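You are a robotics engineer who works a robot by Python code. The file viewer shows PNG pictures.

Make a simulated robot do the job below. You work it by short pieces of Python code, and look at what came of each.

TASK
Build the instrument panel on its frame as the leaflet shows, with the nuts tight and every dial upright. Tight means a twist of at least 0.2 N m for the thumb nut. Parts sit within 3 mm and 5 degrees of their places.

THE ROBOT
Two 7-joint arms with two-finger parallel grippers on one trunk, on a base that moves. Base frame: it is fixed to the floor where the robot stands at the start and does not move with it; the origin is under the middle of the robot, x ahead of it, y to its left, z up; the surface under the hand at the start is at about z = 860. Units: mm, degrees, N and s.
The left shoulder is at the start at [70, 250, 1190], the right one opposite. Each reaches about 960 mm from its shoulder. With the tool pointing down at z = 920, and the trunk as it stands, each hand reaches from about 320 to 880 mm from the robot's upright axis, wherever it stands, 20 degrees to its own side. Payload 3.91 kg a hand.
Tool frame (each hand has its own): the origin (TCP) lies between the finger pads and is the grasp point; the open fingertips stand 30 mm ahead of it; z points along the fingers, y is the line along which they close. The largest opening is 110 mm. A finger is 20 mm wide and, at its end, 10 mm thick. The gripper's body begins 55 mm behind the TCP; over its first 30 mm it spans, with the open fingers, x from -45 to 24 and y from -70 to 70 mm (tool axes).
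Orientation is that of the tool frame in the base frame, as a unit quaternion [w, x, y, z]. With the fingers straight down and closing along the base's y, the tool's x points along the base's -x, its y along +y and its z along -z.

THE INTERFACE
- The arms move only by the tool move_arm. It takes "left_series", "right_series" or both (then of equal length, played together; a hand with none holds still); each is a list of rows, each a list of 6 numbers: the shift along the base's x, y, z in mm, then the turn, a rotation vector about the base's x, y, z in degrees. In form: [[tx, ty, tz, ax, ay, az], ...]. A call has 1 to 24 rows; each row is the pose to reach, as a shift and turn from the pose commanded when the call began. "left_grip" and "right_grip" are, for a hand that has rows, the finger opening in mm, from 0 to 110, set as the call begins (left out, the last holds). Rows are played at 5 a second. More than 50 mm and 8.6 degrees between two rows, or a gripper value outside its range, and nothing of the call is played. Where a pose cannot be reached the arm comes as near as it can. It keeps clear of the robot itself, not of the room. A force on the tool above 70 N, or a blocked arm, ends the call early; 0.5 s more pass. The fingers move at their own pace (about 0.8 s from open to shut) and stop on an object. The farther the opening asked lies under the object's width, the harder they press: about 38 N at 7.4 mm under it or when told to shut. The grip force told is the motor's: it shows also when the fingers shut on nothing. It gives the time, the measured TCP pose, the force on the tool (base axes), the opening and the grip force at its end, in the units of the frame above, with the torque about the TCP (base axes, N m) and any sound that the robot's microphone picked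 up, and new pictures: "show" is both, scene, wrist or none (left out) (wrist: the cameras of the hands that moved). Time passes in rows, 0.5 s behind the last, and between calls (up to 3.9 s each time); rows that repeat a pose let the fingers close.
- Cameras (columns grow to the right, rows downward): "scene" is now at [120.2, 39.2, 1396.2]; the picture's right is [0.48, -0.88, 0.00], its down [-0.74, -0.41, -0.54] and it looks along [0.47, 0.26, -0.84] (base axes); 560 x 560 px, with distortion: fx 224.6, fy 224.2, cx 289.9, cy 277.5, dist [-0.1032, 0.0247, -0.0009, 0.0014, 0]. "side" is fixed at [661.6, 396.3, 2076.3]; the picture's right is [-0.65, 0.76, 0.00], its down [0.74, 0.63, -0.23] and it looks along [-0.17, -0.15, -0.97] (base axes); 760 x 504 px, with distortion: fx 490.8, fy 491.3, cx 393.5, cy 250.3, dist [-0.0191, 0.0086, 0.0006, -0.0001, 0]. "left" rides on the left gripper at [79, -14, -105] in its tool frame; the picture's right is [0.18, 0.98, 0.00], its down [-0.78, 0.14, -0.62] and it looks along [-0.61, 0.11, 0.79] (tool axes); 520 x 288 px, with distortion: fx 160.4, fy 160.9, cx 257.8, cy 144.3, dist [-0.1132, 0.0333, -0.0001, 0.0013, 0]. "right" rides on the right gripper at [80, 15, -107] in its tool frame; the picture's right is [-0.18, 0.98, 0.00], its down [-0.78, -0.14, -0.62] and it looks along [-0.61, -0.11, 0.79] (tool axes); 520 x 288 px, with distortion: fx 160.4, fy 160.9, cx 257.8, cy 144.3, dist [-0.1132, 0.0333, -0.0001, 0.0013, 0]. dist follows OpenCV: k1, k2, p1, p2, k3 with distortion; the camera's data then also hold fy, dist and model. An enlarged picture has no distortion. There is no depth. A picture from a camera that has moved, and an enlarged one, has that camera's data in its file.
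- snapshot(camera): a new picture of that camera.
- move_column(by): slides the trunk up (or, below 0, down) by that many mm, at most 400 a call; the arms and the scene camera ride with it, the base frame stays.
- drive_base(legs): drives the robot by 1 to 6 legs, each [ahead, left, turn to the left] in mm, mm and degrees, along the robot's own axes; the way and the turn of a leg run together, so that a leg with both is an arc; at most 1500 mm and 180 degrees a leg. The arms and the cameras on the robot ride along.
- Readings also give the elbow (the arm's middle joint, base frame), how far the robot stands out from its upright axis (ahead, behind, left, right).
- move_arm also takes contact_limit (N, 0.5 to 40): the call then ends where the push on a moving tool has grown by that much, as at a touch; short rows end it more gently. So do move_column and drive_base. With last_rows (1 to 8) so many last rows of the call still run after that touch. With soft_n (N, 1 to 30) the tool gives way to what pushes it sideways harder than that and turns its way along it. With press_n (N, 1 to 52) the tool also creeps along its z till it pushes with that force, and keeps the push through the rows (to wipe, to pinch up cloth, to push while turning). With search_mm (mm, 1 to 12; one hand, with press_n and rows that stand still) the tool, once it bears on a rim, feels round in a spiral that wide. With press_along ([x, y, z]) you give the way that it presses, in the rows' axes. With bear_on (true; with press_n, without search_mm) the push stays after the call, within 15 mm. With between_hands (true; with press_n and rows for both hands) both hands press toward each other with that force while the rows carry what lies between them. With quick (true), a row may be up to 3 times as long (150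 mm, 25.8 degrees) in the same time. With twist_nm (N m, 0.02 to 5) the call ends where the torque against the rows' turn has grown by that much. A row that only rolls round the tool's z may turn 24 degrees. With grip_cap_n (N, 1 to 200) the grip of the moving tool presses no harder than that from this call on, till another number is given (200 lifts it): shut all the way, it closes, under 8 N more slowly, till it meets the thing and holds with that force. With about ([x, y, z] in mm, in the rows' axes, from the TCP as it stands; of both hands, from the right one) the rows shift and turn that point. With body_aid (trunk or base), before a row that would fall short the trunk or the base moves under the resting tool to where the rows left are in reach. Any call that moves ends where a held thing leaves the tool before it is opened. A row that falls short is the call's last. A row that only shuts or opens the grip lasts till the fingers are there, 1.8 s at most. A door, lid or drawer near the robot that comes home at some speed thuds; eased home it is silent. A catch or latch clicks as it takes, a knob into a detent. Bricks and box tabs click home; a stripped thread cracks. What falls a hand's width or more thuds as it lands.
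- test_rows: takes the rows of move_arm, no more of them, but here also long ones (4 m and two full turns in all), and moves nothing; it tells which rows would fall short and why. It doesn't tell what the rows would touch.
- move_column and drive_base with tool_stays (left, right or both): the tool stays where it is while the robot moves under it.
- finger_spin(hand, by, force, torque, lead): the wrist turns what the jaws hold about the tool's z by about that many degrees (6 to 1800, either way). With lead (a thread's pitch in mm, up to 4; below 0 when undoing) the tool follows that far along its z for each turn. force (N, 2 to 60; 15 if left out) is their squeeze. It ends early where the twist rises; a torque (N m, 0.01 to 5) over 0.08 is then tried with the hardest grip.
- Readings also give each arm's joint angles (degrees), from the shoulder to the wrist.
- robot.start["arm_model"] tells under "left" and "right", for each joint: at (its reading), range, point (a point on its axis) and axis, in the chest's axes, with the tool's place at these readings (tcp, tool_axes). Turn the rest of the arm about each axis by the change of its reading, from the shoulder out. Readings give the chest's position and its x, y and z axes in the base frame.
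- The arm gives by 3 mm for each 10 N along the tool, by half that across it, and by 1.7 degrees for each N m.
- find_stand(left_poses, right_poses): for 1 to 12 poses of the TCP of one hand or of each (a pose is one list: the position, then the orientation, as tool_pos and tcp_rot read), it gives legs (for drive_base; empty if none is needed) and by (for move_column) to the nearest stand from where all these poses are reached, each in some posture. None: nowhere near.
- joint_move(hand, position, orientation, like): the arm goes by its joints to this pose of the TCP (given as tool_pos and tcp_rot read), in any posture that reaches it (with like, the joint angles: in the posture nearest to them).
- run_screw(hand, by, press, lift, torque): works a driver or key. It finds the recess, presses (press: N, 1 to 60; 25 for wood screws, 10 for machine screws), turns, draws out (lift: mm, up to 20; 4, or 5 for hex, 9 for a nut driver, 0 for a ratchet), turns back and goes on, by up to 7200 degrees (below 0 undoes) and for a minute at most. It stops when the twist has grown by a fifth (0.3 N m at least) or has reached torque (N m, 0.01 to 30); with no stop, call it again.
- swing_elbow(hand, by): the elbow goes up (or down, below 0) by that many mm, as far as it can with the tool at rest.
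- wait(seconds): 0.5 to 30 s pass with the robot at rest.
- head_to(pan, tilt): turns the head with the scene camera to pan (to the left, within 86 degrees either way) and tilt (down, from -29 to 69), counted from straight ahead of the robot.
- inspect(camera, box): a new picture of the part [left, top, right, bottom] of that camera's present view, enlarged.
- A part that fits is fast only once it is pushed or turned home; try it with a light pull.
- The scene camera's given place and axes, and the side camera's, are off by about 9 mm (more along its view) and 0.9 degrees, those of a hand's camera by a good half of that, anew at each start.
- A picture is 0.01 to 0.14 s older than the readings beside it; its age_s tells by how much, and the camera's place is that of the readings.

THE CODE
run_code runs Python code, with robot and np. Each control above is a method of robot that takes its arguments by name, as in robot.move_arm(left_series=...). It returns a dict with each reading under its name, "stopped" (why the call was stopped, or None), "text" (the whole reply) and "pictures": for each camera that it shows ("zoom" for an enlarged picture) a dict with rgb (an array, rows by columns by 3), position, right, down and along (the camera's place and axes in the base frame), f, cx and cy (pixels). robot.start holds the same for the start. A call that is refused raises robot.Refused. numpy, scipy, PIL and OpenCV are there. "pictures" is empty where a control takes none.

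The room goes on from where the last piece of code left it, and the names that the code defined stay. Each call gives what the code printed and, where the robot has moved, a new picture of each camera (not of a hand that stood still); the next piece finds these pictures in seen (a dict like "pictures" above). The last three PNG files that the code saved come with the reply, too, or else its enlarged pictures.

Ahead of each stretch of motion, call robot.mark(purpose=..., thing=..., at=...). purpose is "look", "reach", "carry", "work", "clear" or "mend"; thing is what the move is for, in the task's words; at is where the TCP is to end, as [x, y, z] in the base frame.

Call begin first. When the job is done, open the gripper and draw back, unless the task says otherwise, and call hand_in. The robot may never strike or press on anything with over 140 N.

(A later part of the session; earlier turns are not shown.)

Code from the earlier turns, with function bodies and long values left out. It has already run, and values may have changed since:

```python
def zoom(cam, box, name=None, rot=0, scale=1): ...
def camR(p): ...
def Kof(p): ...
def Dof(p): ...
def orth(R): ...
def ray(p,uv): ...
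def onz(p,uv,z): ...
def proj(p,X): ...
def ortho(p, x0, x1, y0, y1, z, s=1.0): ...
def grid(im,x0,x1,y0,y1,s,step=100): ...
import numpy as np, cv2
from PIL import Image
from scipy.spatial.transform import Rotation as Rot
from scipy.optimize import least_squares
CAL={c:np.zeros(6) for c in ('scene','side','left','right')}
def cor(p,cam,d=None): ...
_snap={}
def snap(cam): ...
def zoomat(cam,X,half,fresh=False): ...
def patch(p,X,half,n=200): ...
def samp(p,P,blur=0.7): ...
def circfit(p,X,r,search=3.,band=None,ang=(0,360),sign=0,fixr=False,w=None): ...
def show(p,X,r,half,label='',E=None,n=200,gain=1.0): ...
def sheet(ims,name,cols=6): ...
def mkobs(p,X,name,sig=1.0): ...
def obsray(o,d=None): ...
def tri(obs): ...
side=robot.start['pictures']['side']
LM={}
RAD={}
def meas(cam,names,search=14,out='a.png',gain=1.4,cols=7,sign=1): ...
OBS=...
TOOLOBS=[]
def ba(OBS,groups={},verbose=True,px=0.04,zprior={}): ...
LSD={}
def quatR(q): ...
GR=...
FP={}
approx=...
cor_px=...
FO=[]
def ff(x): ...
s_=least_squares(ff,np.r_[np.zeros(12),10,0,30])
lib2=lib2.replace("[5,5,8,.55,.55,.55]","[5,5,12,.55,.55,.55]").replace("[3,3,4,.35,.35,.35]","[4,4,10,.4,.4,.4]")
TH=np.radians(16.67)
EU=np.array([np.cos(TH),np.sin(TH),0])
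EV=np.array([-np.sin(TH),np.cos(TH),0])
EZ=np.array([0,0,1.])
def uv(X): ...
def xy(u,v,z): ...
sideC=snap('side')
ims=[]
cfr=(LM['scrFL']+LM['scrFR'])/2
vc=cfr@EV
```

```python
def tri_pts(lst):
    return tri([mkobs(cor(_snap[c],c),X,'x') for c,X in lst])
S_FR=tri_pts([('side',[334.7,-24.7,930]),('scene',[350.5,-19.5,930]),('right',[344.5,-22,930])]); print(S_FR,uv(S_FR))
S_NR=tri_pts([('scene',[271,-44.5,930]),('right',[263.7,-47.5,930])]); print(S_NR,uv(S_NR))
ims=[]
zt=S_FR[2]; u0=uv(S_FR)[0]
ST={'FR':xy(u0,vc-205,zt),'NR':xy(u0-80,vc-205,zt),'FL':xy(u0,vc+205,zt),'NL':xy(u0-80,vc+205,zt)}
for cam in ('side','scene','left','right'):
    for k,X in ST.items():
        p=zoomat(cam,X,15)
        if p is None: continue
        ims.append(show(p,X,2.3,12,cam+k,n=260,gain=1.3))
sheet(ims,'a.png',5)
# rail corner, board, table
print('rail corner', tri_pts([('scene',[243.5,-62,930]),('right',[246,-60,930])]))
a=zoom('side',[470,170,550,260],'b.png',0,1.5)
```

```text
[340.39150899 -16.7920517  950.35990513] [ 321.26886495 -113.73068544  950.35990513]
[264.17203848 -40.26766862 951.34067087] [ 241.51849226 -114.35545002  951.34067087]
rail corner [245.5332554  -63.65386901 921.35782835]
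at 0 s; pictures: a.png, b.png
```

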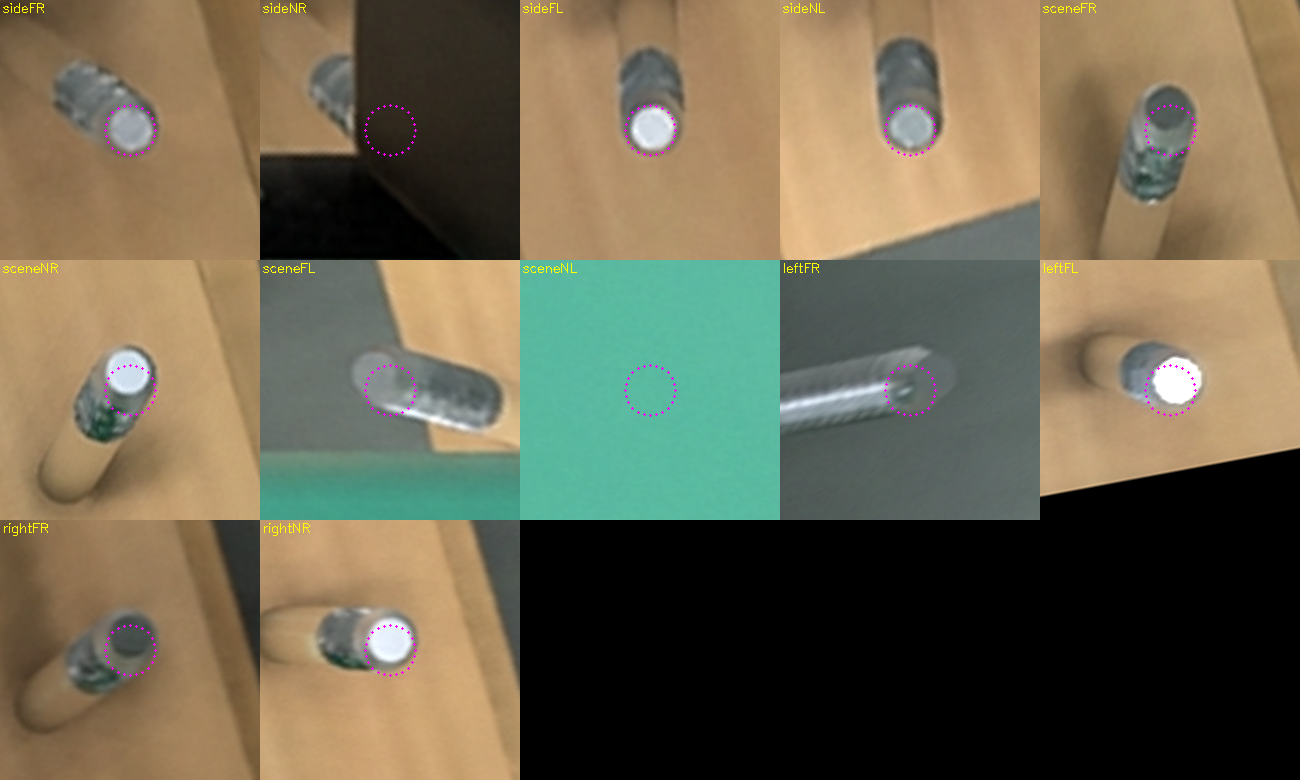

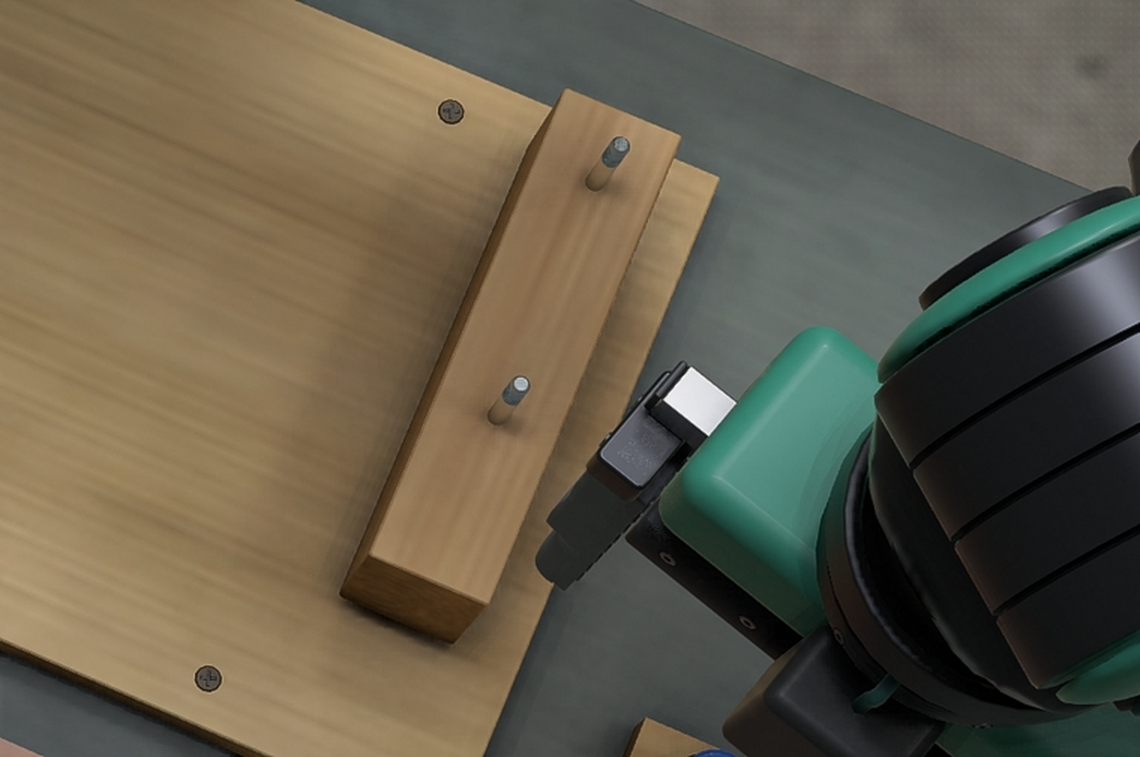

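```python
lib3=r'''
AM=robot.start['arm_model']
def Rdown(yaw): return Rot.from_euler('z',yaw,degrees=True).as_matrix()@np.diag([-1.,1,-1])
def Rq(R):
    q=Rot.from_matrix(R).as_quat(); return [float(q[3]),float(q[0]),float(q[1]),float(q[2])]
def fk(h,q):
    m=AM[h]; R=np.eye(3); t=np.zeros(3); pts=[]; axs=[]
    for a0,a,pt,ax in zip(m['at'],q,m['point'],m['axis']):
        pt=np.array(pt); ax=np.array(ax)/np.linalg.norm(ax)
        pts.append(R@pt+t); axs.append(R@ax)
        Rj=Rot.from_rotvec(ax*np.radians(a-a0)).as_matrix()
        t=R@(pt-Rj@pt)+t; R=R@Rj
    return R@np.array(m['tcp'])+t, R@orth(np.array(m['tool_axes']).T), np.array(pts), np.array(axs)
def ik(h,P,R,q0,it=60,center=0.0):
    q=np.array(q0,float); rg=np.array(AM[h]['range']); mid=rg.mean(1); sp=(rg[:,1]-rg[:,0])/2
    for i in range(it):
        p,Rt,pts,axs=fk(h,q)
        e=np.r_[P-p,Rot.from_matrix(R@Rt.T).as_rotvec()*300]
        J=np.vstack([np.cross(axs,p-pts).T,axs.T*300])
        Ji=J.T@np.linalg.inv(J@J.T+25*np.eye(6)); dq=Ji@e
        if center and i<it-8: dq+=(np.eye(7)-np.linalg.pinv(J)@J)@(-center*((q-mid)/sp)**5)
        dq=np.degrees(dq); dq*=min(1,12/np.abs(dq).max()); q=np.clip(q+dq,rg[:,0],rg[:,1])
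        if not center and np.linalg.norm(e)<0.05: break
    return q,np.linalg.norm(e)
'''
open('lib3.py','w').write(lib3); exec(lib3)
for h in ('left','right'):
    p,R,pts,axs=fk(h,AM[h]['at']); print(h,p,np.linalg.norm(pts[3]-pts[1]),np.linalg.norm(pts[5]-pts[3]))
    for e in (2,20,30,144):
        q=np.array(AM[h]['at']); q[3]=e; pts=fk(h,q)[2]; print(e,np.linalg.norm(pts[5]-pts[1]))
def pose(u,v,z,yaw=16.67): return [float(a) for a in xy(u,v,z)]+Rq(Rdown(yaw))
Lp=[pose(241.5,295.5,955),pose(321,295.5,955),pose(241.5,295.5,1010),pose(630,475,892)]
Rp=[pose(241.5,-114,955),pose(321,-114,955),pose(241.5,-114,1010),pose(423,-227,892),pose(241,-255,892),pose(414,-410,892)]
print(robot.find_stand(left_poses=Lp,right_poses=Rp)['text'])
print(robot.find_stand(left_poses=Lp+[pose(801,146,892),pose(818,389,892)],right_poses=Rp)['text'])
print(robot.find_stand(left_poses=[pose(801,146,892),pose(818,389,892)])['text'])
print(robot.find_stand(right_poses=[pose(801,146,892)])['text'])
print(robot.find_stand(left_poses=[pose(258,91,970),pose(252,238,970)],right_poses=[pose(252,31,970),pose(252,-57,970)])['text'])
```

```text
left [325.1 470.3  15.1] 400.45708883724365 370.5607237687232
2 770.5548141557592
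20 765.2584616848948
30 754.1590721365642
144 277.55446215532817
right [336.3  56.9   0.2] 400.56934480811185 370.54550327861216
2 770.6566135738208
20 765.3378375967658
30 754.2252152368152
144 277.47171636019704
legs: []
by: -400.0
legs: [[150.0, 75.0, 0.0]]
by: 300.0
legs: [[75.0, 75.0, 0.0]]
by: 0.0
legs: [[75.0, 300.0, 0.0], [0.0, 0.0, 15.0]]
by: 0.0
legs: []
by: -300.0
at 0 s; pictures: scene, side
```

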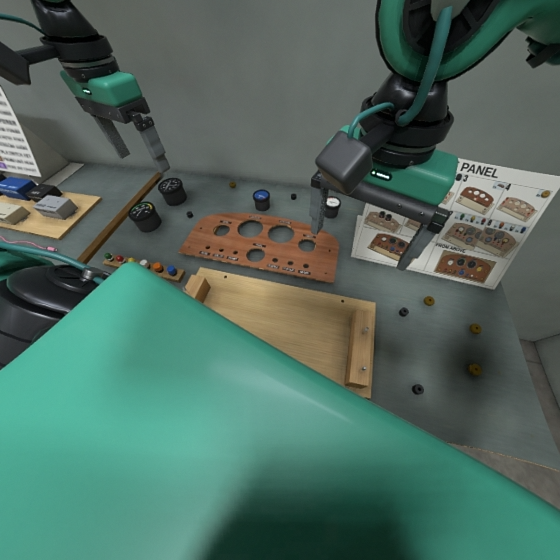

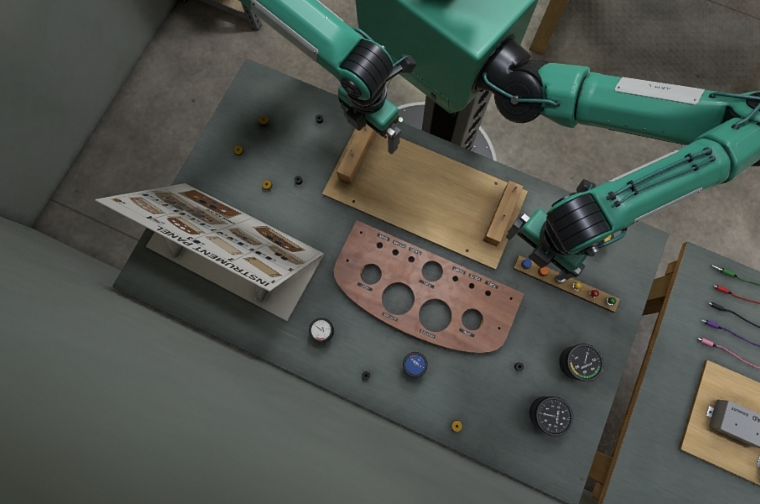

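```python
im=ortho(sideC,-900,700,-1200,1300,0,0.45); Image.fromarray(grid(im,-900,700,-1200,1300,0.45,200)).save('a.png')
def tochest(P,R,stand):
    u0,v0,hd,zc=stand; Rb=Rot.from_euler('z',hd,degrees=True).as_matrix(); o=xy(u0,v0,zc)
    return Rb.T@(P-o),Rb.T@R
def yawrange(h,P,stand,seed=None,yaws=range(-180,181,20)):
    out={}
    q0=np.array(seed if seed is not None else AM[h]['at'])
    Pc,Rc=tochest(P,Rdown(stand[2]),stand); q,e=ik(h,Pc,Rc,q0,120,center=0.15); out[0]=(q,e)
    return q,e
SEED={'left':[60,60,40,100,60,-60,20],'right':[110,30,-80,100,-50,70,-80]}
for stand in [(-60,90,16.67,1190),(-60,90,16.67,1290),(-130,90,16.67,1190),(-130,90,16.67,1290),(10,90,16.67,1190)]:
    print(stand)
    for h,name,P in [('left','NL',(241.5,295.5,960)),('left','FL',(321,295.5,960)),('left','fuel',(258,91,975)),('left','panel',(350,91,960)),('left','sp4',(801,146,892)),('left','n4',(818,389,892)),('left','alt',(700,575,945)),('left','blue',(725,240,935)),('right','white',(740,0,935)),('right','NR',(241.5,-114,960)),('right','fuel',(258,91,975)),('right','sp2',(241,-255,892))]:
        q,e=yawrange(h,xy(*P),stand); print('  ',h,name,q.round(0),round(e,1),'elbow',fk(h,q)[2][3].round(0))
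```

```text
(-60, 90, 16.67, 1190)
   left NL [-52. 138.  38. 144.  84. -54.  96.] 57.7 elbow [315. 507. 179.]
   left FL [-53. 139.  39. 137.  93. -54.  83.] 0.0 elbow [324. 501. 176.]
   left fuel [-66. 147.  70. 135.  93. -66. 117.] 152.0 elbow [386. 450. 136.]
   left panel [-66. 147.  66. 122.  96. -64. 100.] 149.2 elbow [386. 450. 135.]
   left sp4 [-66. 147.  52.  51. 124. -63.  35.] 441.5 elbow [386. 452. 131.]
   left n4 [-66. 147.  43.  35. 135. -67.   8.] 362.0 elbow [386. 454. 128.]
   left alt [-66. 147.  30.  45. 139. -67.  -4.] 121.3 elbow [385. 457. 125.]
   left blue [-66. 147.  51.  61. 122. -65.  34.] 263.6 elbow [386. 452. 130.]
   right white [  86.    2.  -93.   31.  -89.   85. -152.] 0.0 elbow [ 467. -248.  -31.]
   right NR [ 88.  57. -99. 144. -99.  86. -87.] 48.4 elbow [ 304. -575.   -9.]
   right fuel [ 100.   14. -103.  131.  -89.   76.  -64.] 0.0 elbow [ 455. -332.   64.]
   right sp2 [  55.   86.  -79.  144. -112.   78. -119.] 5.3 elbow [ 108. -650.  -25.]
(-60, 90, 16.67, 1290)
   left NL [-66. 147.  29. 144.  59. -47. 113.] 11.4 elbow [385. 457. 125.]
   left FL [-66. 145.  33. 133.  75. -46.  94.] 2.0 elbow [379. 468. 123.]
   left fuel [-66. 147.  58. 134.  76. -58. 125.] 219.5 elbow [386. 451. 133.]
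   left panel [-66. 147.  55. 122.  83. -55. 107.] 216.0 elbow [386. 452. 132.]
   left sp4 [-66. 147.  47.  54. 125. -53.  36.] 496.1 elbow [386. 453. 129.]
   left n4 [-66. 147.  38.  39. 139. -58.   7.] 426.7 elbow [386. 455. 127.]
   left alt [-66. 147.  26.  47. 144. -58.  -6.] 215.4 elbow [385. 458. 124.]
   left blue [-66. 147.  44.  62. 124. -54.  34.] 325.9 elbow [386. 454. 128.]
   right white [  77.   -5.  -91.   15.  -94.   78. -159.] 0.0 elbow [ 455. -199.  -87.]
   right NR [  68.   56.  -99.  144. -120.   85.  -89.] 0.4 elbow [ 289. -572.  -95.]
   right fuel [  84.   14. -108.  127. -106.   78.  -64.] 0.0 elbow [ 457. -333.  -44.]
   right sp2 [  41.   80.  -83.  136. -127.   70. -117.] 0.0 elbow [ 130. -642.  -67.]
(-130, 90, 16.67, 1190)
   left NL [-53. 139.  39. 139.  92. -54.  84.] 0.0 elbow [322. 502. 177.]
   left FL [-56. 141.  41. 126.  99. -55.  72.] 0.0 elbow [338. 490. 169.]
   left fuel [-66. 147.  68. 125.  96. -66. 103.] 141.3 elbow [386. 450. 136.]
   left panel [-66. 147.  64. 112. 100. -64.  89.] 159.5 elbow [386. 450. 134.]
   left sp4 [-66. 147.  52.  40. 128. -65.  29.] 528.9 elbow [386. 452. 131.]
   left n4 [-66. 147.  47.  21. 136. -72.   2.] 478.5 elbow [386. 453. 129.]
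   left alt [-66. 147.  39.  25. 138. -76. -10.] 270.8 elbow [386. 455. 127.]
   left blue [-66. 147.  51.  47. 126. -68.  26.] 358.2 elbow [386. 452. 130.]
   right white [  85.  -10. -104.    3.  -76.   85. -167.] 52.9 elbow [ 456. -164.  -35.]
   right NR [ 90.  55. -98. 139. -96.  85. -96.] 0.0 elbow [ 313. -568.   -3.]
   right fuel [  99.   18. -102.  122.  -88.   78.  -77.] 0.0 elbow [ 450. -356.   54.]
   right sp2 [  66.   79.  -85.  135. -107.   80. -123.] 0.0 elbow [ 158. -640.  -39.]
(-130, 90, 16.67, 1290)
   left NL [-66. 145.  33. 134.  73. -46.  96.] 2.3 elbow [379. 468. 122.]
   left FL [-66. 147.  35. 122.  87. -45.  80.] 3.4 elbow [385. 457. 126.]
   left fuel [-66. 147.  57. 125.  83. -56. 110.] 205.4 elbow [386. 451. 132.]
   left panel [-66. 147.  55. 112.  91. -54.  94.] 223.3 elbow [386. 452. 131.]
   left sp4 [-66. 147.  47.  43. 130. -55.  29.] 576.5 elbow [386. 453. 129.]
   left n4 [-66. 147.  42.  26. 141. -62.   3.] 530.1 elbow [386. 454. 128.]
   left alt [-66. 147.  33.  30. 144. -65. -10.] 335.7 elbow [386. 456. 126.]
   left blue [-66. 147.  45.  50. 129. -58.  26.] 411.3 elbow [386. 454. 129.]
   right white [  78.   -8. -104.    5.  -78.   76. -166.] 64.1 elbow [ 451. -174.  -84.]
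   right NR [  73.   54.  -98.  134. -113.   82.  -97.] 0.0 elbow [ 307. -563.  -78.]
   right fuel [  85.   18. -106.  119. -103.   78.  -77.] 0.0 elbow [ 453. -354.  -41.]
   right sp2 [  53.   74.  -87.  127. -119.   71. -122.] 0.0 elbow [ 173. -630.  -79.]
(10, 90, 16.67, 1190)
   left NL [-49. 135.  35. 144.  78. -57. 106.] 171.1 elbow [297. 523. 180.]
   left FL [-52. 138.  38. 144.  85. -54.  95.] 42.8 elbow [316. 506. 178.]
   left fuel [-66. 147.  73. 144.  89. -66. 132.] 181.3 elbow [385. 449. 137.]
   left panel [-66. 147.  68. 132.  92. -64. 113.] 155.1 elbow [386. 450. 136.]
   left sp4 [-66. 147.  52.  63. 120. -61.  43.] 360.8 elbow [386. 452. 131.]
   left n4 [-66. 147.  40.  50. 132. -62.  14.] 248.2 elbow [386. 455. 127.]
   left alt [-66. 139.  32.  66. 127. -62.   6.] 15.7 elbow [354. 504. 111.]
   left blue [-66. 147.  51.  74. 116. -63.  43.] 179.4 elbow [386. 452. 130.]
   right white [  88.   15.  -97.   61.  -88.   82. -135.] 0.0 elbow [ 458. -337.  -17.]
   right NR [  87.   59. -100.  144. -103.   87.  -78.] 144.3 elbow [ 289. -586.  -17.]
   right fuel [ 101.    8. -103.  138.  -90.   74.  -50.] 0.0 elbow [ 459. -286.   75.]
   right sp2 [  39.   96.  -73.  144. -119.   71. -117.] 93.8 elbow [  56. -652.   23.]
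at 0 s; pictures: a.png
```

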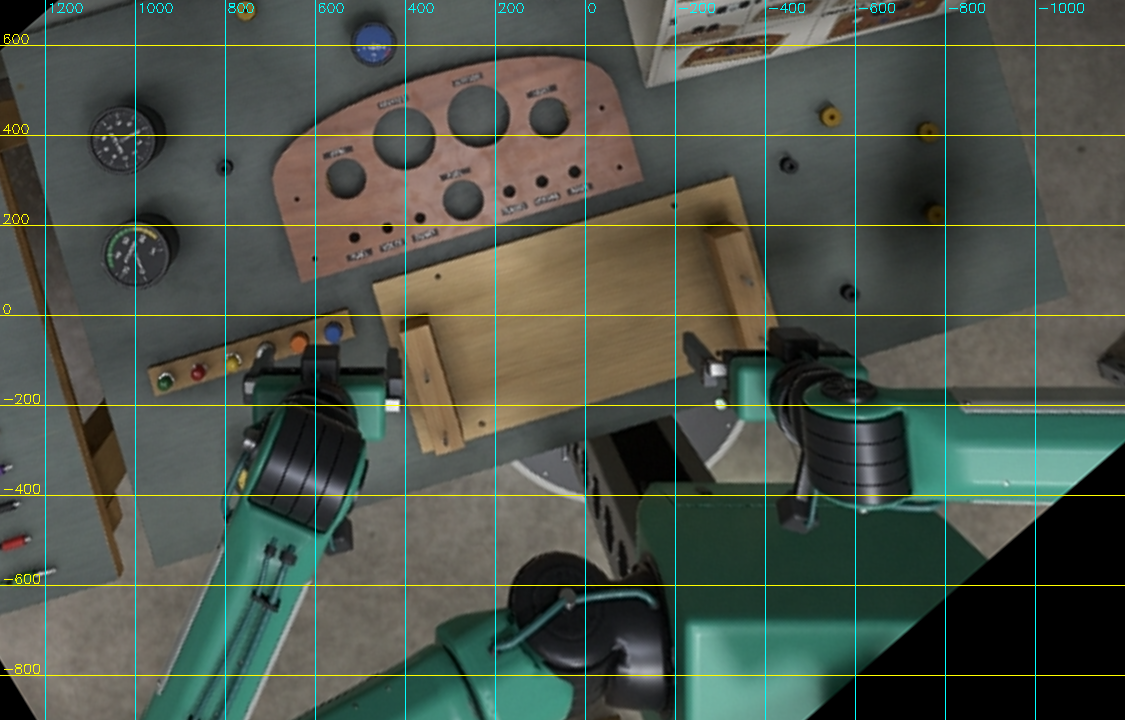

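```python
im=ortho(sideC,-1900,300,-1400,1500,0,0.38); Image.fromarray(grid(im,-1900,300,-1400,1500,0.38,200)).save('a.png')
def follow(h,q,P,R,n=20,center=0.05):
    p0,R0,_,_=fk(h,q); rv=Rot.from_matrix(R@R0.T).as_rotvec()
    for t in np.linspace(0,1,n+1)[1:]:
        q,e=ik(h,p0+(P-p0)*t,Rot.from_rotvec(rv*t).as_matrix()@R0,q,12,center)
    return ik(h,P,R,q,40)
for stand in [(-90,90,16.67,1190),(-90,90,16.67,1290),(-140,90,16.67,1190),(10,120,16.67,1190)]:
    print(stand)
    for h,name,P in [('left','NL',(241.5,295.5,960)),('left','FL',(321,295.5,960)),('left','fuel',(258,91,975)),('left','panel',(350,91,960)),('left','sp4',(801,146,892)),('left','n4',(818,389,892)),('left','alt',(700,575,945)),('left','blue',(725,240,935)),('left','yellow',(250,540,935))]:
        Pc,Rc=tochest(xy(*P),Rdown(16.67),stand)
        q,e=follow(h,np.array(AM[h]['at']),Pc,Rc); print('  ',h,name,q.round(0),round(e,1),'elbow',fk(h,q)[2][3].round(0))
```

```text
(-90, 90, 16.67, 1190)
   left NL [-49. 142.  34. 144.  88. -50.  92.] 11.0 elbow [319. 488. 200.]
   left FL [-51. 143.  36. 132.  97. -51.  78.] 0.0 elbow [330. 482. 193.]
   left fuel [-66. 147.  70. 131.  94. -66. 111.] 146.0 elbow [386. 450. 136.]
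   left panel [-66. 147.  65. 118.  97. -65.  95.] 152.3 elbow [386. 450. 135.]
   left sp4 [-66. 147.  51.  46. 127. -63.  32.] 478.0 elbow [386. 453. 130.]
   left n4 [-66. 147.  37.  29. 144. -68.   3.] 410.9 elbow [386. 455. 126.]
   left alt [-66. 147.  24.  36. 150. -69. -10.] 175.9 elbow [385. 459. 124.]
   left blue [-66. 147.  50.  55. 124. -66.  30.] 302.9 elbow [386. 453. 130.]
   left yellow [ 19. 103. -39. 133.  86. -67.  37.] 0.0 elbow [ 57. 640.  80.]
(-90, 90, 16.67, 1290)
   left NL [-66. 147.  30. 140.  65. -46. 106.] 0.0 elbow [384. 460. 124.]
   left FL [-66. 146.  34. 128.  80. -45.  88.] 0.0 elbow [381. 464. 124.]
   left fuel [-66. 147.  58. 131.  79. -58. 118.] 211.7 elbow [386. 451. 132.]
   left panel [-66. 147.  55. 118.  86. -54. 101.] 217.7 elbow [386. 452. 132.]
   left sp4 [-66. 147.  45.  49. 130. -53.  32.] 529.5 elbow [386. 454. 129.]
   left n4 [-66. 147.  31.  33. 150. -58.   2.] 468.9 elbow [386. 457. 125.]
   left alt [-66. 147.  19.  38. 157. -60. -12.] 258.1 elbow [384. 460. 123.]
   left blue [-66. 147.  43.  57. 128. -55.  30.] 360.9 elbow [386. 454. 128.]
   left yellow [ 14.  93. -47. 127.  71. -63.  41.] 0.0 elbow [ 80. 648.   9.]
(-140, 90, 16.67, 1190)
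   left NL [-50. 142.  35. 137.  94. -50.  82.] 0.0 elbow [324. 485. 197.]
   left FL [-54. 144.  38. 124. 102. -52.  70.] 0.0 elbow [341. 474. 185.]
   left fuel [-66. 147.  68. 124.  97. -66. 102.] 141.7 elbow [386. 450. 136.]
   left panel [-66. 147.  64. 111. 100. -65.  87.] 162.9 elbow [386. 450. 135.]
   left sp4 [-66. 147.  50.  38. 131. -64.  27.] 541.6 elbow [386. 453. 130.]
   left n4 [-66. 147.  36.  24. 147. -69.   1.] 510.6 elbow [386. 456. 126.]
   left alt [-66. 147.  26.  21. 154. -75. -14.] 289.4 elbow [385. 458. 124.]
   left blue [-66. 147.  49.  45. 128. -68.  25.] 372.1 elbow [386. 453. 130.]
   left yellow [  5.  92. -18. 126.  84. -79.  36.] 0.0 elbow [ 86. 648.   9.]
(10, 120, 16.67, 1190)
   left NL [-51. 147.  41. 144.  78. -51. 116.] 157.2 elbow [342. 454. 206.]
   left FL [-52. 147.  40. 144.  87. -50. 101.] 32.4 elbow [345. 457. 200.]
   left fuel [-66. 147.  75. 141.  90. -67. 134.] 215.9 elbow [385. 449. 138.]
   left panel [-66. 147.  70. 130.  92. -65. 115.] 190.7 elbow [386. 450. 136.]
   left sp4 [-66. 147.  54.  63. 119. -61.  46.] 383.8 elbow [386. 452. 131.]
   left n4 [-66. 147.  40.  52. 133. -61.  17.] 256.5 elbow [386. 455. 127.]
   left alt [-66. 141.  31.  69. 127. -61.   9.] 1.6 elbow [362. 493. 115.]
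   left blue [-66. 147.  53.  75. 115. -63.  46.] 204.5 elbow [386. 452. 131.]
   left yellow [ 32. 114. -62. 144.  78. -59.  43.] 39.4 elbow [ -4. 620. 132.]
at 0 s; pictures: a.png
```

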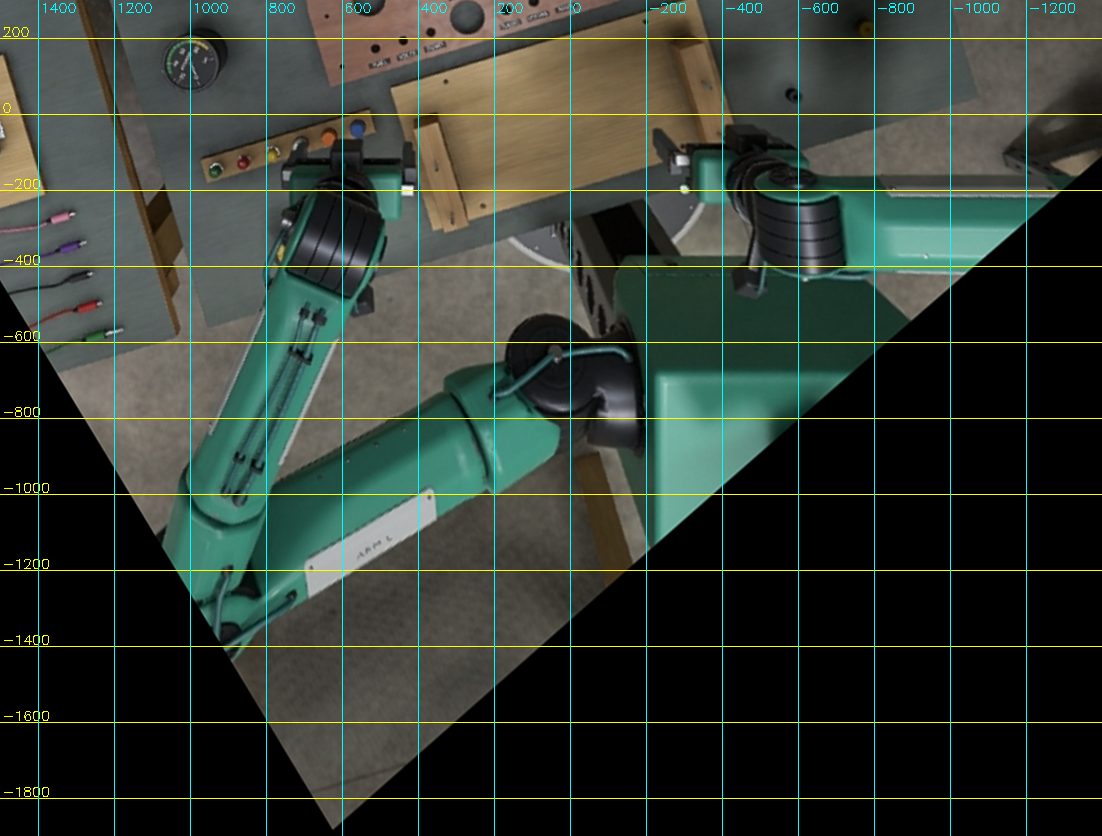

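```python
def drawpts(p,pts,scale=1.5,col=(255,0,255)):
    im=cv2.resize(p['rgb'],None,fx=scale,fy=scale,interpolation=cv2.INTER_CUBIC)
    for X in pts:
        u=(proj(p,X)[0]+.5)*scale-.5; cv2.circle(im,tuple(int(round(a)) for a in u),2,col,-1)
    return im
T=np.array(robot.start['left_tool_pos']); Rt=quatR(robot.start['left_tcp_rot'])
box=[T+Rt@[x,y,z] for x in(-45,24) for y in(-70,70) for z in(-55,-85)]+[T+Rt@[0,0,z] for z in (30,0,-135,-190)]
p=zoomat('side',T+[0,0,90],110); Image.fromarray(drawpts(p,box)).save('a.png')
p=zoomat('scene',T+[0,0,70],120); Image.fromarray(drawpts(p,box,1.8)).save('b.png')
p=zoomat('scene',xy(860,300,860),260)
Image.fromarray(drawpts(p,[xy(u,v,860) for u in (860,880,900) for v in range(0,700,100)],1.8)).save('c.png')
```

```text
at 0 s; pictures: a.png, b.png, c.png
```

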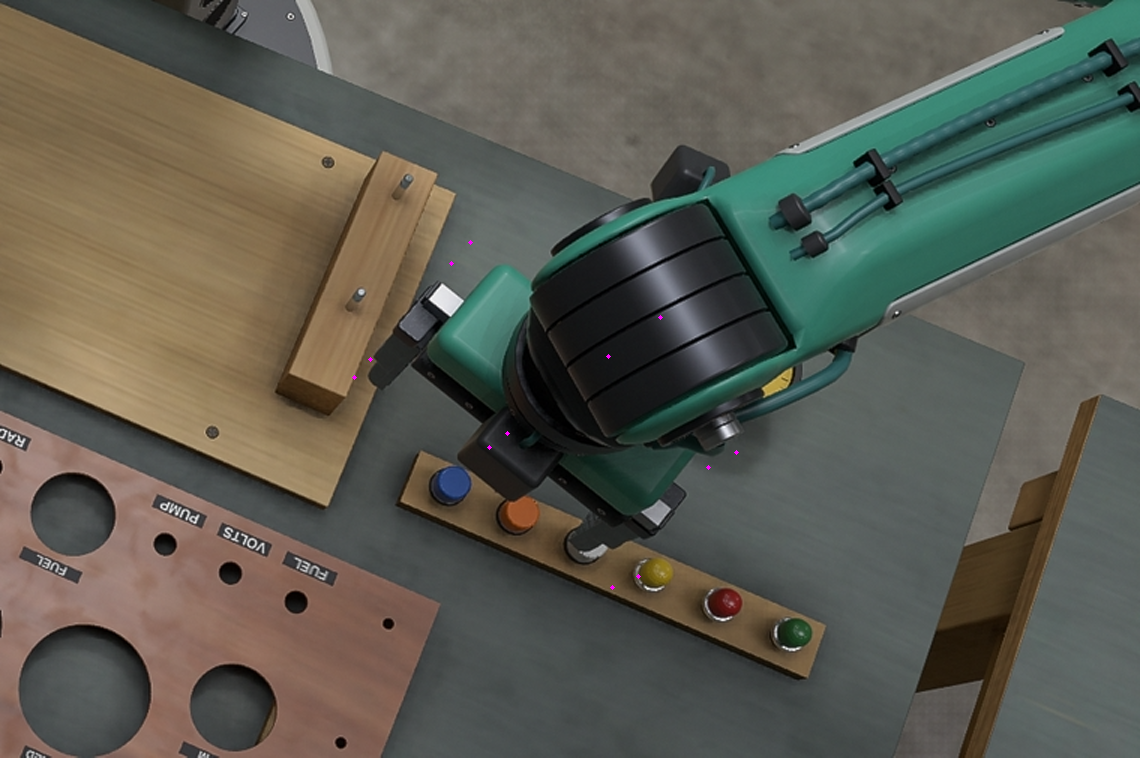

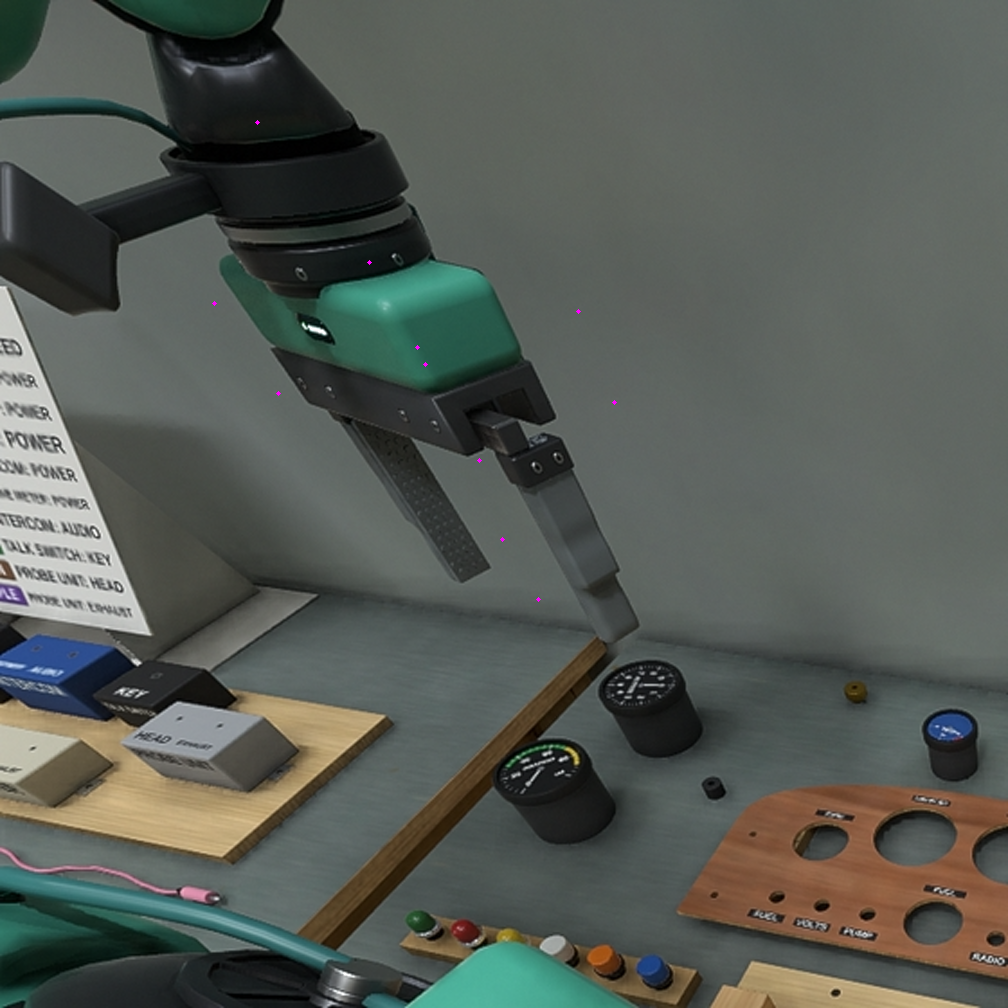

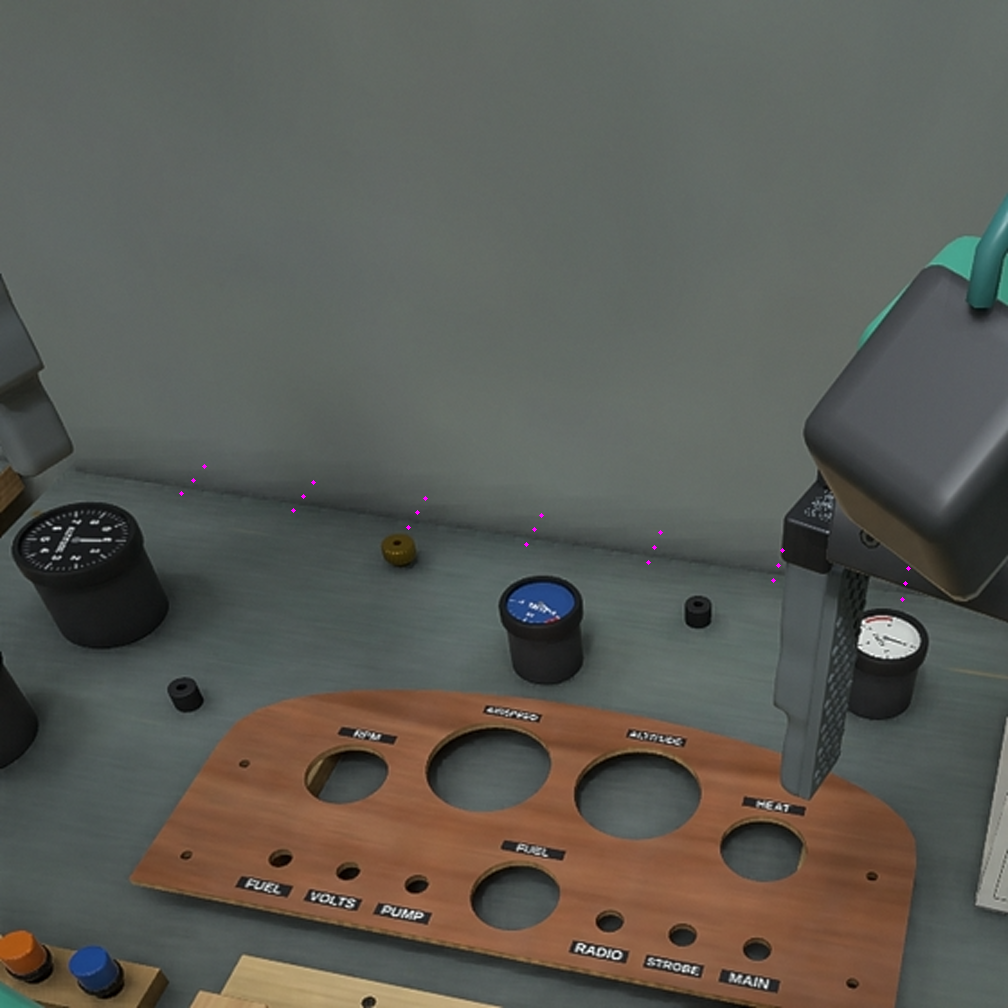

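```python
lib4=r'''
CUR=dict(robot.start) if 'CUR' not in globals() else CUR
def upd(r):
    CUR.update({k:v for k,v in r.items() if k not in('pictures','text')}); _snap.clear(); return r
def TP(h): return np.array(CUR[h+'_tool_pos'],float)
def TR(h): return quatR(CUR[h+'_tcp_rot'])
def yawof(R): return float(np.degrees(np.arctan2(-R[1,0],-R[0,0])))
def tiltof(R): return Rot.from_matrix(R@Rdown(yawof(R)).T).as_rotvec(degrees=True)[:2]
def dense(h,wps,blend=60):
    """wps: (P, yaw or R or None). rounded polyline in (pos, turn)"""
    P0,R0=TP(h),TR(h); pts=[np.r_[P0,0,0,0]]; Rl=R0; 
    for P,o in wps:
        R=Rl if o is None else (Rdown(o) if np.ndim(o)==0 else o)
        rv=Rot.from_matrix(R@R0.T).as_rotvec(degrees=True); a=np.linalg.norm(rv)
        if a>1e-6:
            alt=rv*(a-360)/a
            if np.linalg.norm(alt-pts[-1][3:])<np.linalg.norm(rv-pts[-1][3:]): rv=alt
        pts.append(np.r_[np.array(P,float),rv]); Rl=R
    pts=np.array(pts); out=[pts[0]]
    for i in range(1,len(pts)):
        a,b=pts[i-1],pts[i]
        if i<len(pts)-1:
            c=pts[i+1]; l1=max(np.linalg.norm(b[:3]-a[:3]),1e-6); l2=max(np.linalg.norm(c[:3]-b[:3]),1e-6)
            bl=blend[i-1] if np.ndim(blend) else blend
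            s=b+(a-b)*min(0.5 if i>1 else 0.6,bl/l1); e=b+(c-b)*min(0.5 if i<len(pts)-2 else 0.6,bl/l2)
            out+=list(np.linspace(out[-1],s,20)[1:])
            out+=[(1-t)**2*s+2*t*(1-t)*b+t*t*e for t in np.linspace(0,1,20)[1:]]
        else: out+=list(np.linspace(out[-1],b,20)[1:])
    out=np.array(out); out[:,:3]-=P0
    return out
def cost(D,v,w):
    d=np.diff(D,axis=0); return np.r_[0,np.cumsum(np.maximum(np.linalg.norm(d[:,:3],axis=1)/v,np.linalg.norm(d[:,3:],axis=1)/w)+1e-9)]
def prof(n):
    k=np.arange(n)+0.5; r=min(2.5,n/2.)
    s=np.minimum(1,np.minimum((k+0.3)/r,(n-k+0.1)/(r+0.5))); return s
def nrows(c):
    n=1
    while prof(n).sum()<c: n+=1
    return n
def plan(v=46,w=8.0,blend=60,n=None,**W):
    Ds={h:dense(h,wp,blend) for h,wp in W.items()}; Cs={h:cost(D,v,w) for h,D in Ds.items()}
    n=max([nrows(c[-1]) for c in Cs.values()]+[n or 1]); s=np.cumsum(prof(n)); s/=s[-1]
    return {h:[[round(float(np.interp(t*Cs[h][-1],Cs[h],Ds[h][:,j])),3) for j in range(6)] for t in s] for h in Ds}
def status(r=None,hs=('left','right')):
    if r is not None and r.get('stopped'): print('STOPPED:',r['stopped'])
    if r is not None:
        extra=[l for l in r['text'].split('\n') if not any(l.startswith(k) for k in ('left_','right_','clock','trunk','robot x','stands','chest','head'))]
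        if extra: print(' | '.join(extra))
    for h in hs:
        print(h,'uvz',uv(TP(h)).round(2),'yaw %.2f'%yawof(TR(h)),'tilt',tiltof(TR(h)).round(2),'F',CUR[h+'_force'],'T',CUR[h+'_ft_torque'],'w',CUR[h+'_width'],'gf',CUR[h+'_gripper_force'],'q',np.round(CUR[h+'_joint angles']).astype(int).tolist(),'elb z',CUR[h+'_elbow'][2])
def play(rows,grip={},quiet=False,**kw):
    n=len(next(iter(rows.values()))); i=0; base={h:np.zeros(6) for h in rows}
    parts=int(np.ceil(n/24)); m=int(np.ceil(n/parts))
    while i<n:
        a={}
        for h,rw in rows.items():
            seg=np.array(rw[i:i+m],float); b=base[h]
            rel=np.c_[seg[:,:3]-b[:3],(Rot.from_rotvec(seg[:,3:],degrees=True)*Rot.from_rotvec(b[3:],degrees=True).inv()).as_rotvec(degrees=True)]
            a[h+'_series']=rel.round(3).tolist(); base[h]=seg[-1]
            if h in grip and i==0: a[h+'_grip']=grip[h]
        r=upd(robot.move_arm(**a,**kw)); i+=m
        if r['stopped']: break
    if not quiet: status(r,list(rows))
    return r
def test(rows):
    k=int(np.ceil(len(next(iter(rows.values())))/24))
    print(robot.test_rows(**{h+'_series':rw[::-1][::k][::-1] for h,rw in rows.items()})['text'])
def mark(p,t,at): robot.mark(purpose=p,thing=t,at=[round(float(a),1) for a in at])
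Y0=16.67
'''
open('lib4.py','w').write(lib4); exec(lib4)
def at(X,z): return np.array([X[0],X[1],z],float)
rows=plan(left=[(at(LM['sp4'],1040)-60*EU,Y0),(at(LM['sp4'],935),Y0)], right=[(at(LM['sp1'],1040),Y0),(at(LM['sp1'],935),Y0)])
print(len(rows['left'])); print(np.array(rows['left']).round(1))
test(rows)
for seed in ([88,40,-99,100,99,-86,87],[88,40,-99,100,-99,86,-87]):
    Pc,Rc=tochest(at(LM['sp4'],935),Rdown(Y0),(0,0,0,1190)); q,e=ik('left',Pc,Rc,seed,120,0.1); print(q.round(0),e,fk('left',q)[2][3].round(0))
```

```text
14
[[  12.    -4.3   -5.8    0.     0.     0.6]
 [  39.   -14.   -18.7    0.     0.     1.9]
 [  76.6  -27.4  -36.7    0.     0.     3.8]
 [ 114.1  -40.8  -54.7    0.     0.     5.7]
 [ 151.6  -54.3  -72.7    0.1    0.     7.5]
 [ 189.2  -67.7  -90.7    0.1    0.     9.4]
 [ 226.7  -81.1 -108.6    0.1    0.    11.3]
 [ 264.3  -94.6 -126.6    0.1    0.    13.1]
 [ 301.6 -107.5 -145.4    0.1    0.    14.9]
 [ 335.4 -114.6 -171.9    0.1    0.    16.2]
 [ 362.1 -113.6 -206.3    0.1    0.    16.8]
 [ 380.3 -108.4 -239.2    0.1    0.    16.8]
 [ 391.4 -105.  -259.4    0.1    0.    16.8]
 [ 395.5 -103.8 -267.     0.1    0.    16.8]]
left hand would fall short: row 13, 14 (row 13: joint 1, 2 at its end (1 is at the shoulder); short by 21.0 mm and 0.0 degrees; another posture of the arm reaches the last pose; with body_aid the robot looks for a place from which the rows are in reach)
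[ 83.  41. -88.  65.  86. -86.  40.] 1.7792675001569442e-13 [379. 497. -36.]
[  86.   41.  -94.   65.  -89.   83. -140.] 4.4221103238515896e-13 [380. 497. -19.]
at 0 s; pictures: scene, side
```

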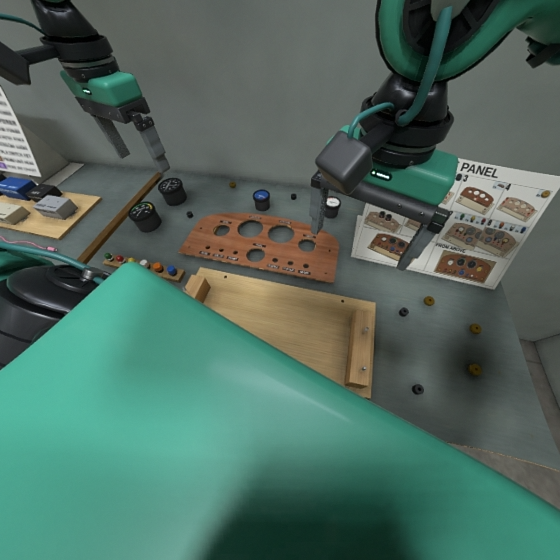

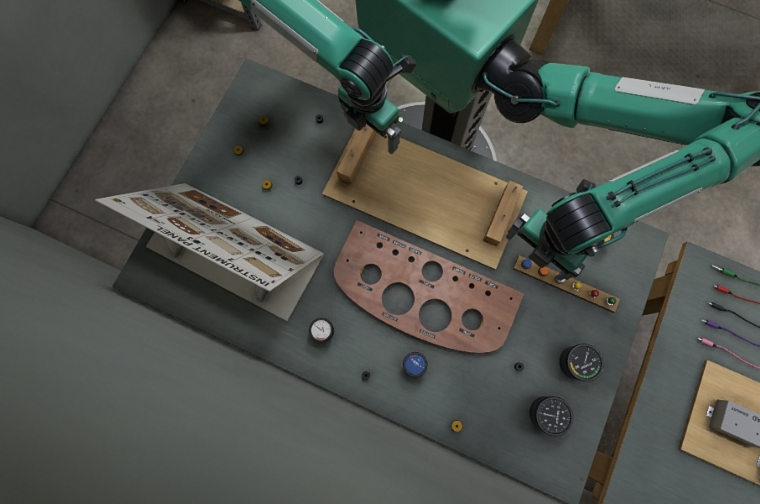

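```python
q0=np.array(CUR['left_joint angles'])
for tgt in [xy(700,185,1070),xy(730,165,1040)]:
    Pc,Rc=tochest(tgt,Rdown(Y0),(0,0,0,1190)); q1,e=ik('left',Pc,Rc,[90,50,-80,85,95,-88,45],120,0.0); print(tgt.round(0),q1.round(0),e)
    for t in np.linspace(0,1,9):
        p,R,pts,_=fk('left',q0+(q1-q0)*t); print(round(t,2),uv(p+[0,0,1190]).round(0),R[:,2].round(2),'elbow',uv(pts[3]+[0,0,1190]).round(0))
# dials: rims from the side and scene cameras
snap('side'); snap('scene')
DG={'dAIR':((357,742),(420,840),44),'dALT':((505,758),(578,850),44),'dFUEL':((626,433),(690,477),29),'dRPM':((711,205),(783,225),29)}
for k,(a,b,r) in DG.items():
    X=tri([mkobs(cor(side,'side',np.zeros(6)),[*a,860],k),mkobs(cor(robot.start['pictures']['scene'],'scene',np.zeros(6)),[*b,860],k)])
    LM[k]=X; RAD[k]=r; print(k,X.round(1),uv(X).round(1))
ims=[]
for cam in ('side','scene'):
    for k in DG:
        p=zoomat(cam,LM[k],55); ims.append(show(p,LM[k],RAD[k],52,cam+k,n=330,gain=1.5))
sheet(ims,'a.png',4)
```

```text
[ 618.  378. 1070.] [ 93.  56. -84.  91.  92. -98.  51.] 0.03308839519256666
0.0 [ 447.  357. 1205.] [ 0.  0. -1.] elbow [ 154.  582. 1357.]
0.12 [ 475.  373. 1181.] [ 0.04 -0.1  -0.99] elbow [ 173.  600. 1304.]
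0.25 [ 507.  376. 1151.] [ 0.06 -0.18 -0.98] elbow [ 202.  608. 1257.]
0.38 [ 541.  365. 1122.] [ 0.06 -0.24 -0.97] elbow [ 240.  604. 1217.]
0.5 [ 576.  341. 1095.] [ 0.04 -0.26 -0.96] elbow [ 284.  590. 1188.]
0.62 [ 611.  307. 1076.] [ 0.02 -0.26 -0.97] elbow [ 331.  567. 1173.]
0.75 [ 643.  267. 1064.] [-0.01 -0.21 -0.98] elbow [ 378.  536. 1170.]
0.88 [ 673.  225. 1062.] [-0.01 -0.12 -0.99] elbow [ 420.  500. 1182.]
1.0 [ 700.  185. 1070.] [ 0. -0. -1.] elbow [ 456.  458. 1206.]
[ 652.  367. 1040.] [ 91.  52. -85.  84.  90. -95.  49.] 0.04002241870554441
0.0 [ 447.  357. 1205.] [ 0.  0. -1.] elbow [ 154.  582. 1357.]
0.12 [ 481.  374. 1179.] [ 0.05 -0.11 -0.99] elbow [ 176.  601. 1302.]
0.25 [ 518.  377. 1146.] [ 0.07 -0.2  -0.98] elbow [ 209.  607. 1252.]
0.38 [ 557.  365. 1111.] [ 0.06 -0.26 -0.96] elbow [ 250.  601. 1210.]
0.5 [ 596.  338. 1080.] [ 0.04 -0.29 -0.96] elbow [ 298.  584. 1180.]
0.62 [ 634.  300. 1055.] [ 0.02 -0.28 -0.96] elbow [ 347.  557. 1163.]
0.75 [ 669.  255. 1039.] [-0.01 -0.23 -0.97] elbow [ 395.  521. 1161.]
0.88 [ 700.  209. 1034.] [-0.02 -0.13 -0.99] elbow [ 439.  479. 1172.]
1.0 [ 730.  165. 1040.] [ 0.  0. -1.] elbow [ 475.  431. 1196.]
dAIR [371.1 730.2 929. ] [565.  593.1 929. ]
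dALT [510.3 748.9 924.6] [703.7 571.  924.6]
dFUEL [628.5 440.8 911.1] [728.5 242.  911.1]
dRPM [713.7 220.4 912. ] [746.9   6.4 912. ]
at 0 s; pictures: a.png
```

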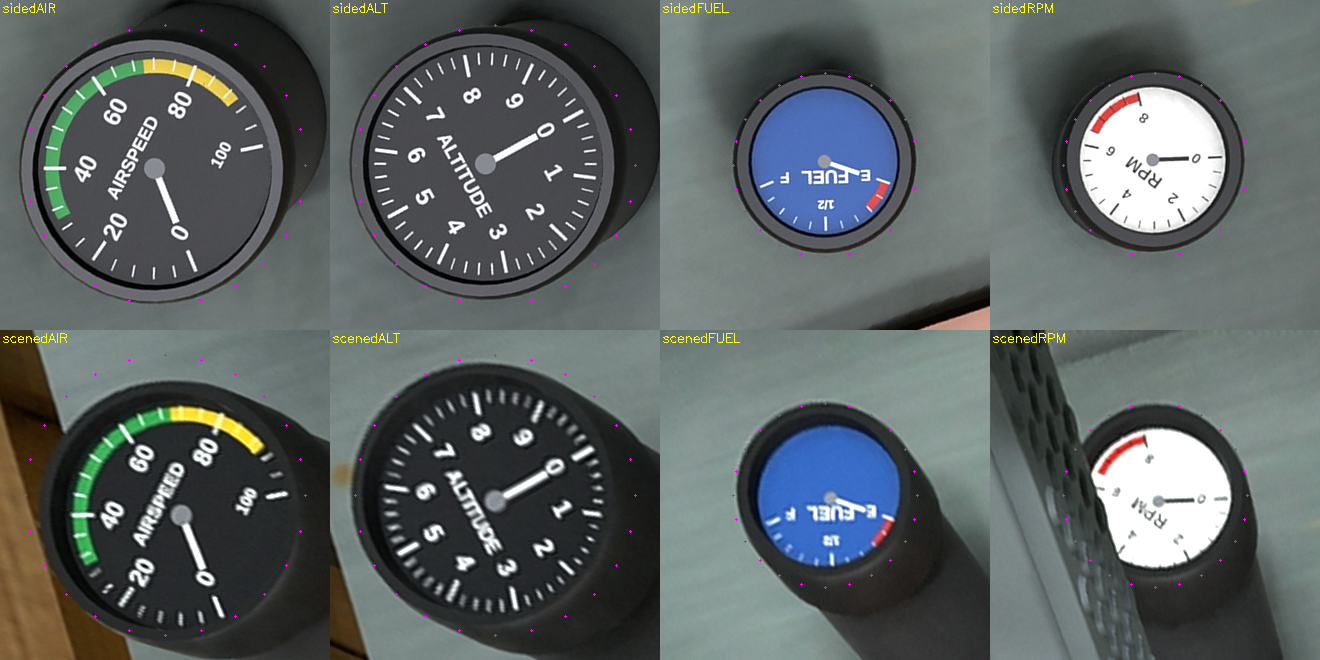

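```python
mark('reach','spacer',at(LM['sp4'],892))
r=upd(robot.joint_move(hand='left',position=[float(a) for a in xy(730,165,1040)],orientation=Rq(Rdown(Y0)),like=[91,52,-85,84,90,-95,49]))
status(r)
rows=plan(left=[(at(LM['sp4'],985)-8*EU,Y0),(at(LM['sp4'],940),Y0)], right=[(at(LM['sp1'],1020),Y0),(at(LM['sp1'],940),Y0)])
test(rows)
```

```text
left uvz [ 731.06  166.07 1037.9 ] yaw 16.55 tilt [-0.11 -0.02] F [-0.6, 0.1, -1.9] T [0.02, -0.06, -0.03] w 109.9 gf 0.1 q [89, 52, -83, 86, 89, -96, 50] elb z 1188.2
right uvz [ 344.6   -38.99 1185.6 ] yaw -0.00 tilt [-0.11  0.11] F [0.2, 0.1, -0.5] T [0.03, 0.01, -0.03] w 110.2 gf 0.0 q [133, 10, -97, 115, -50, 75, -84] elb z 1460.4
every row is in reach
at 3 s; pictures: scene, left, side
```

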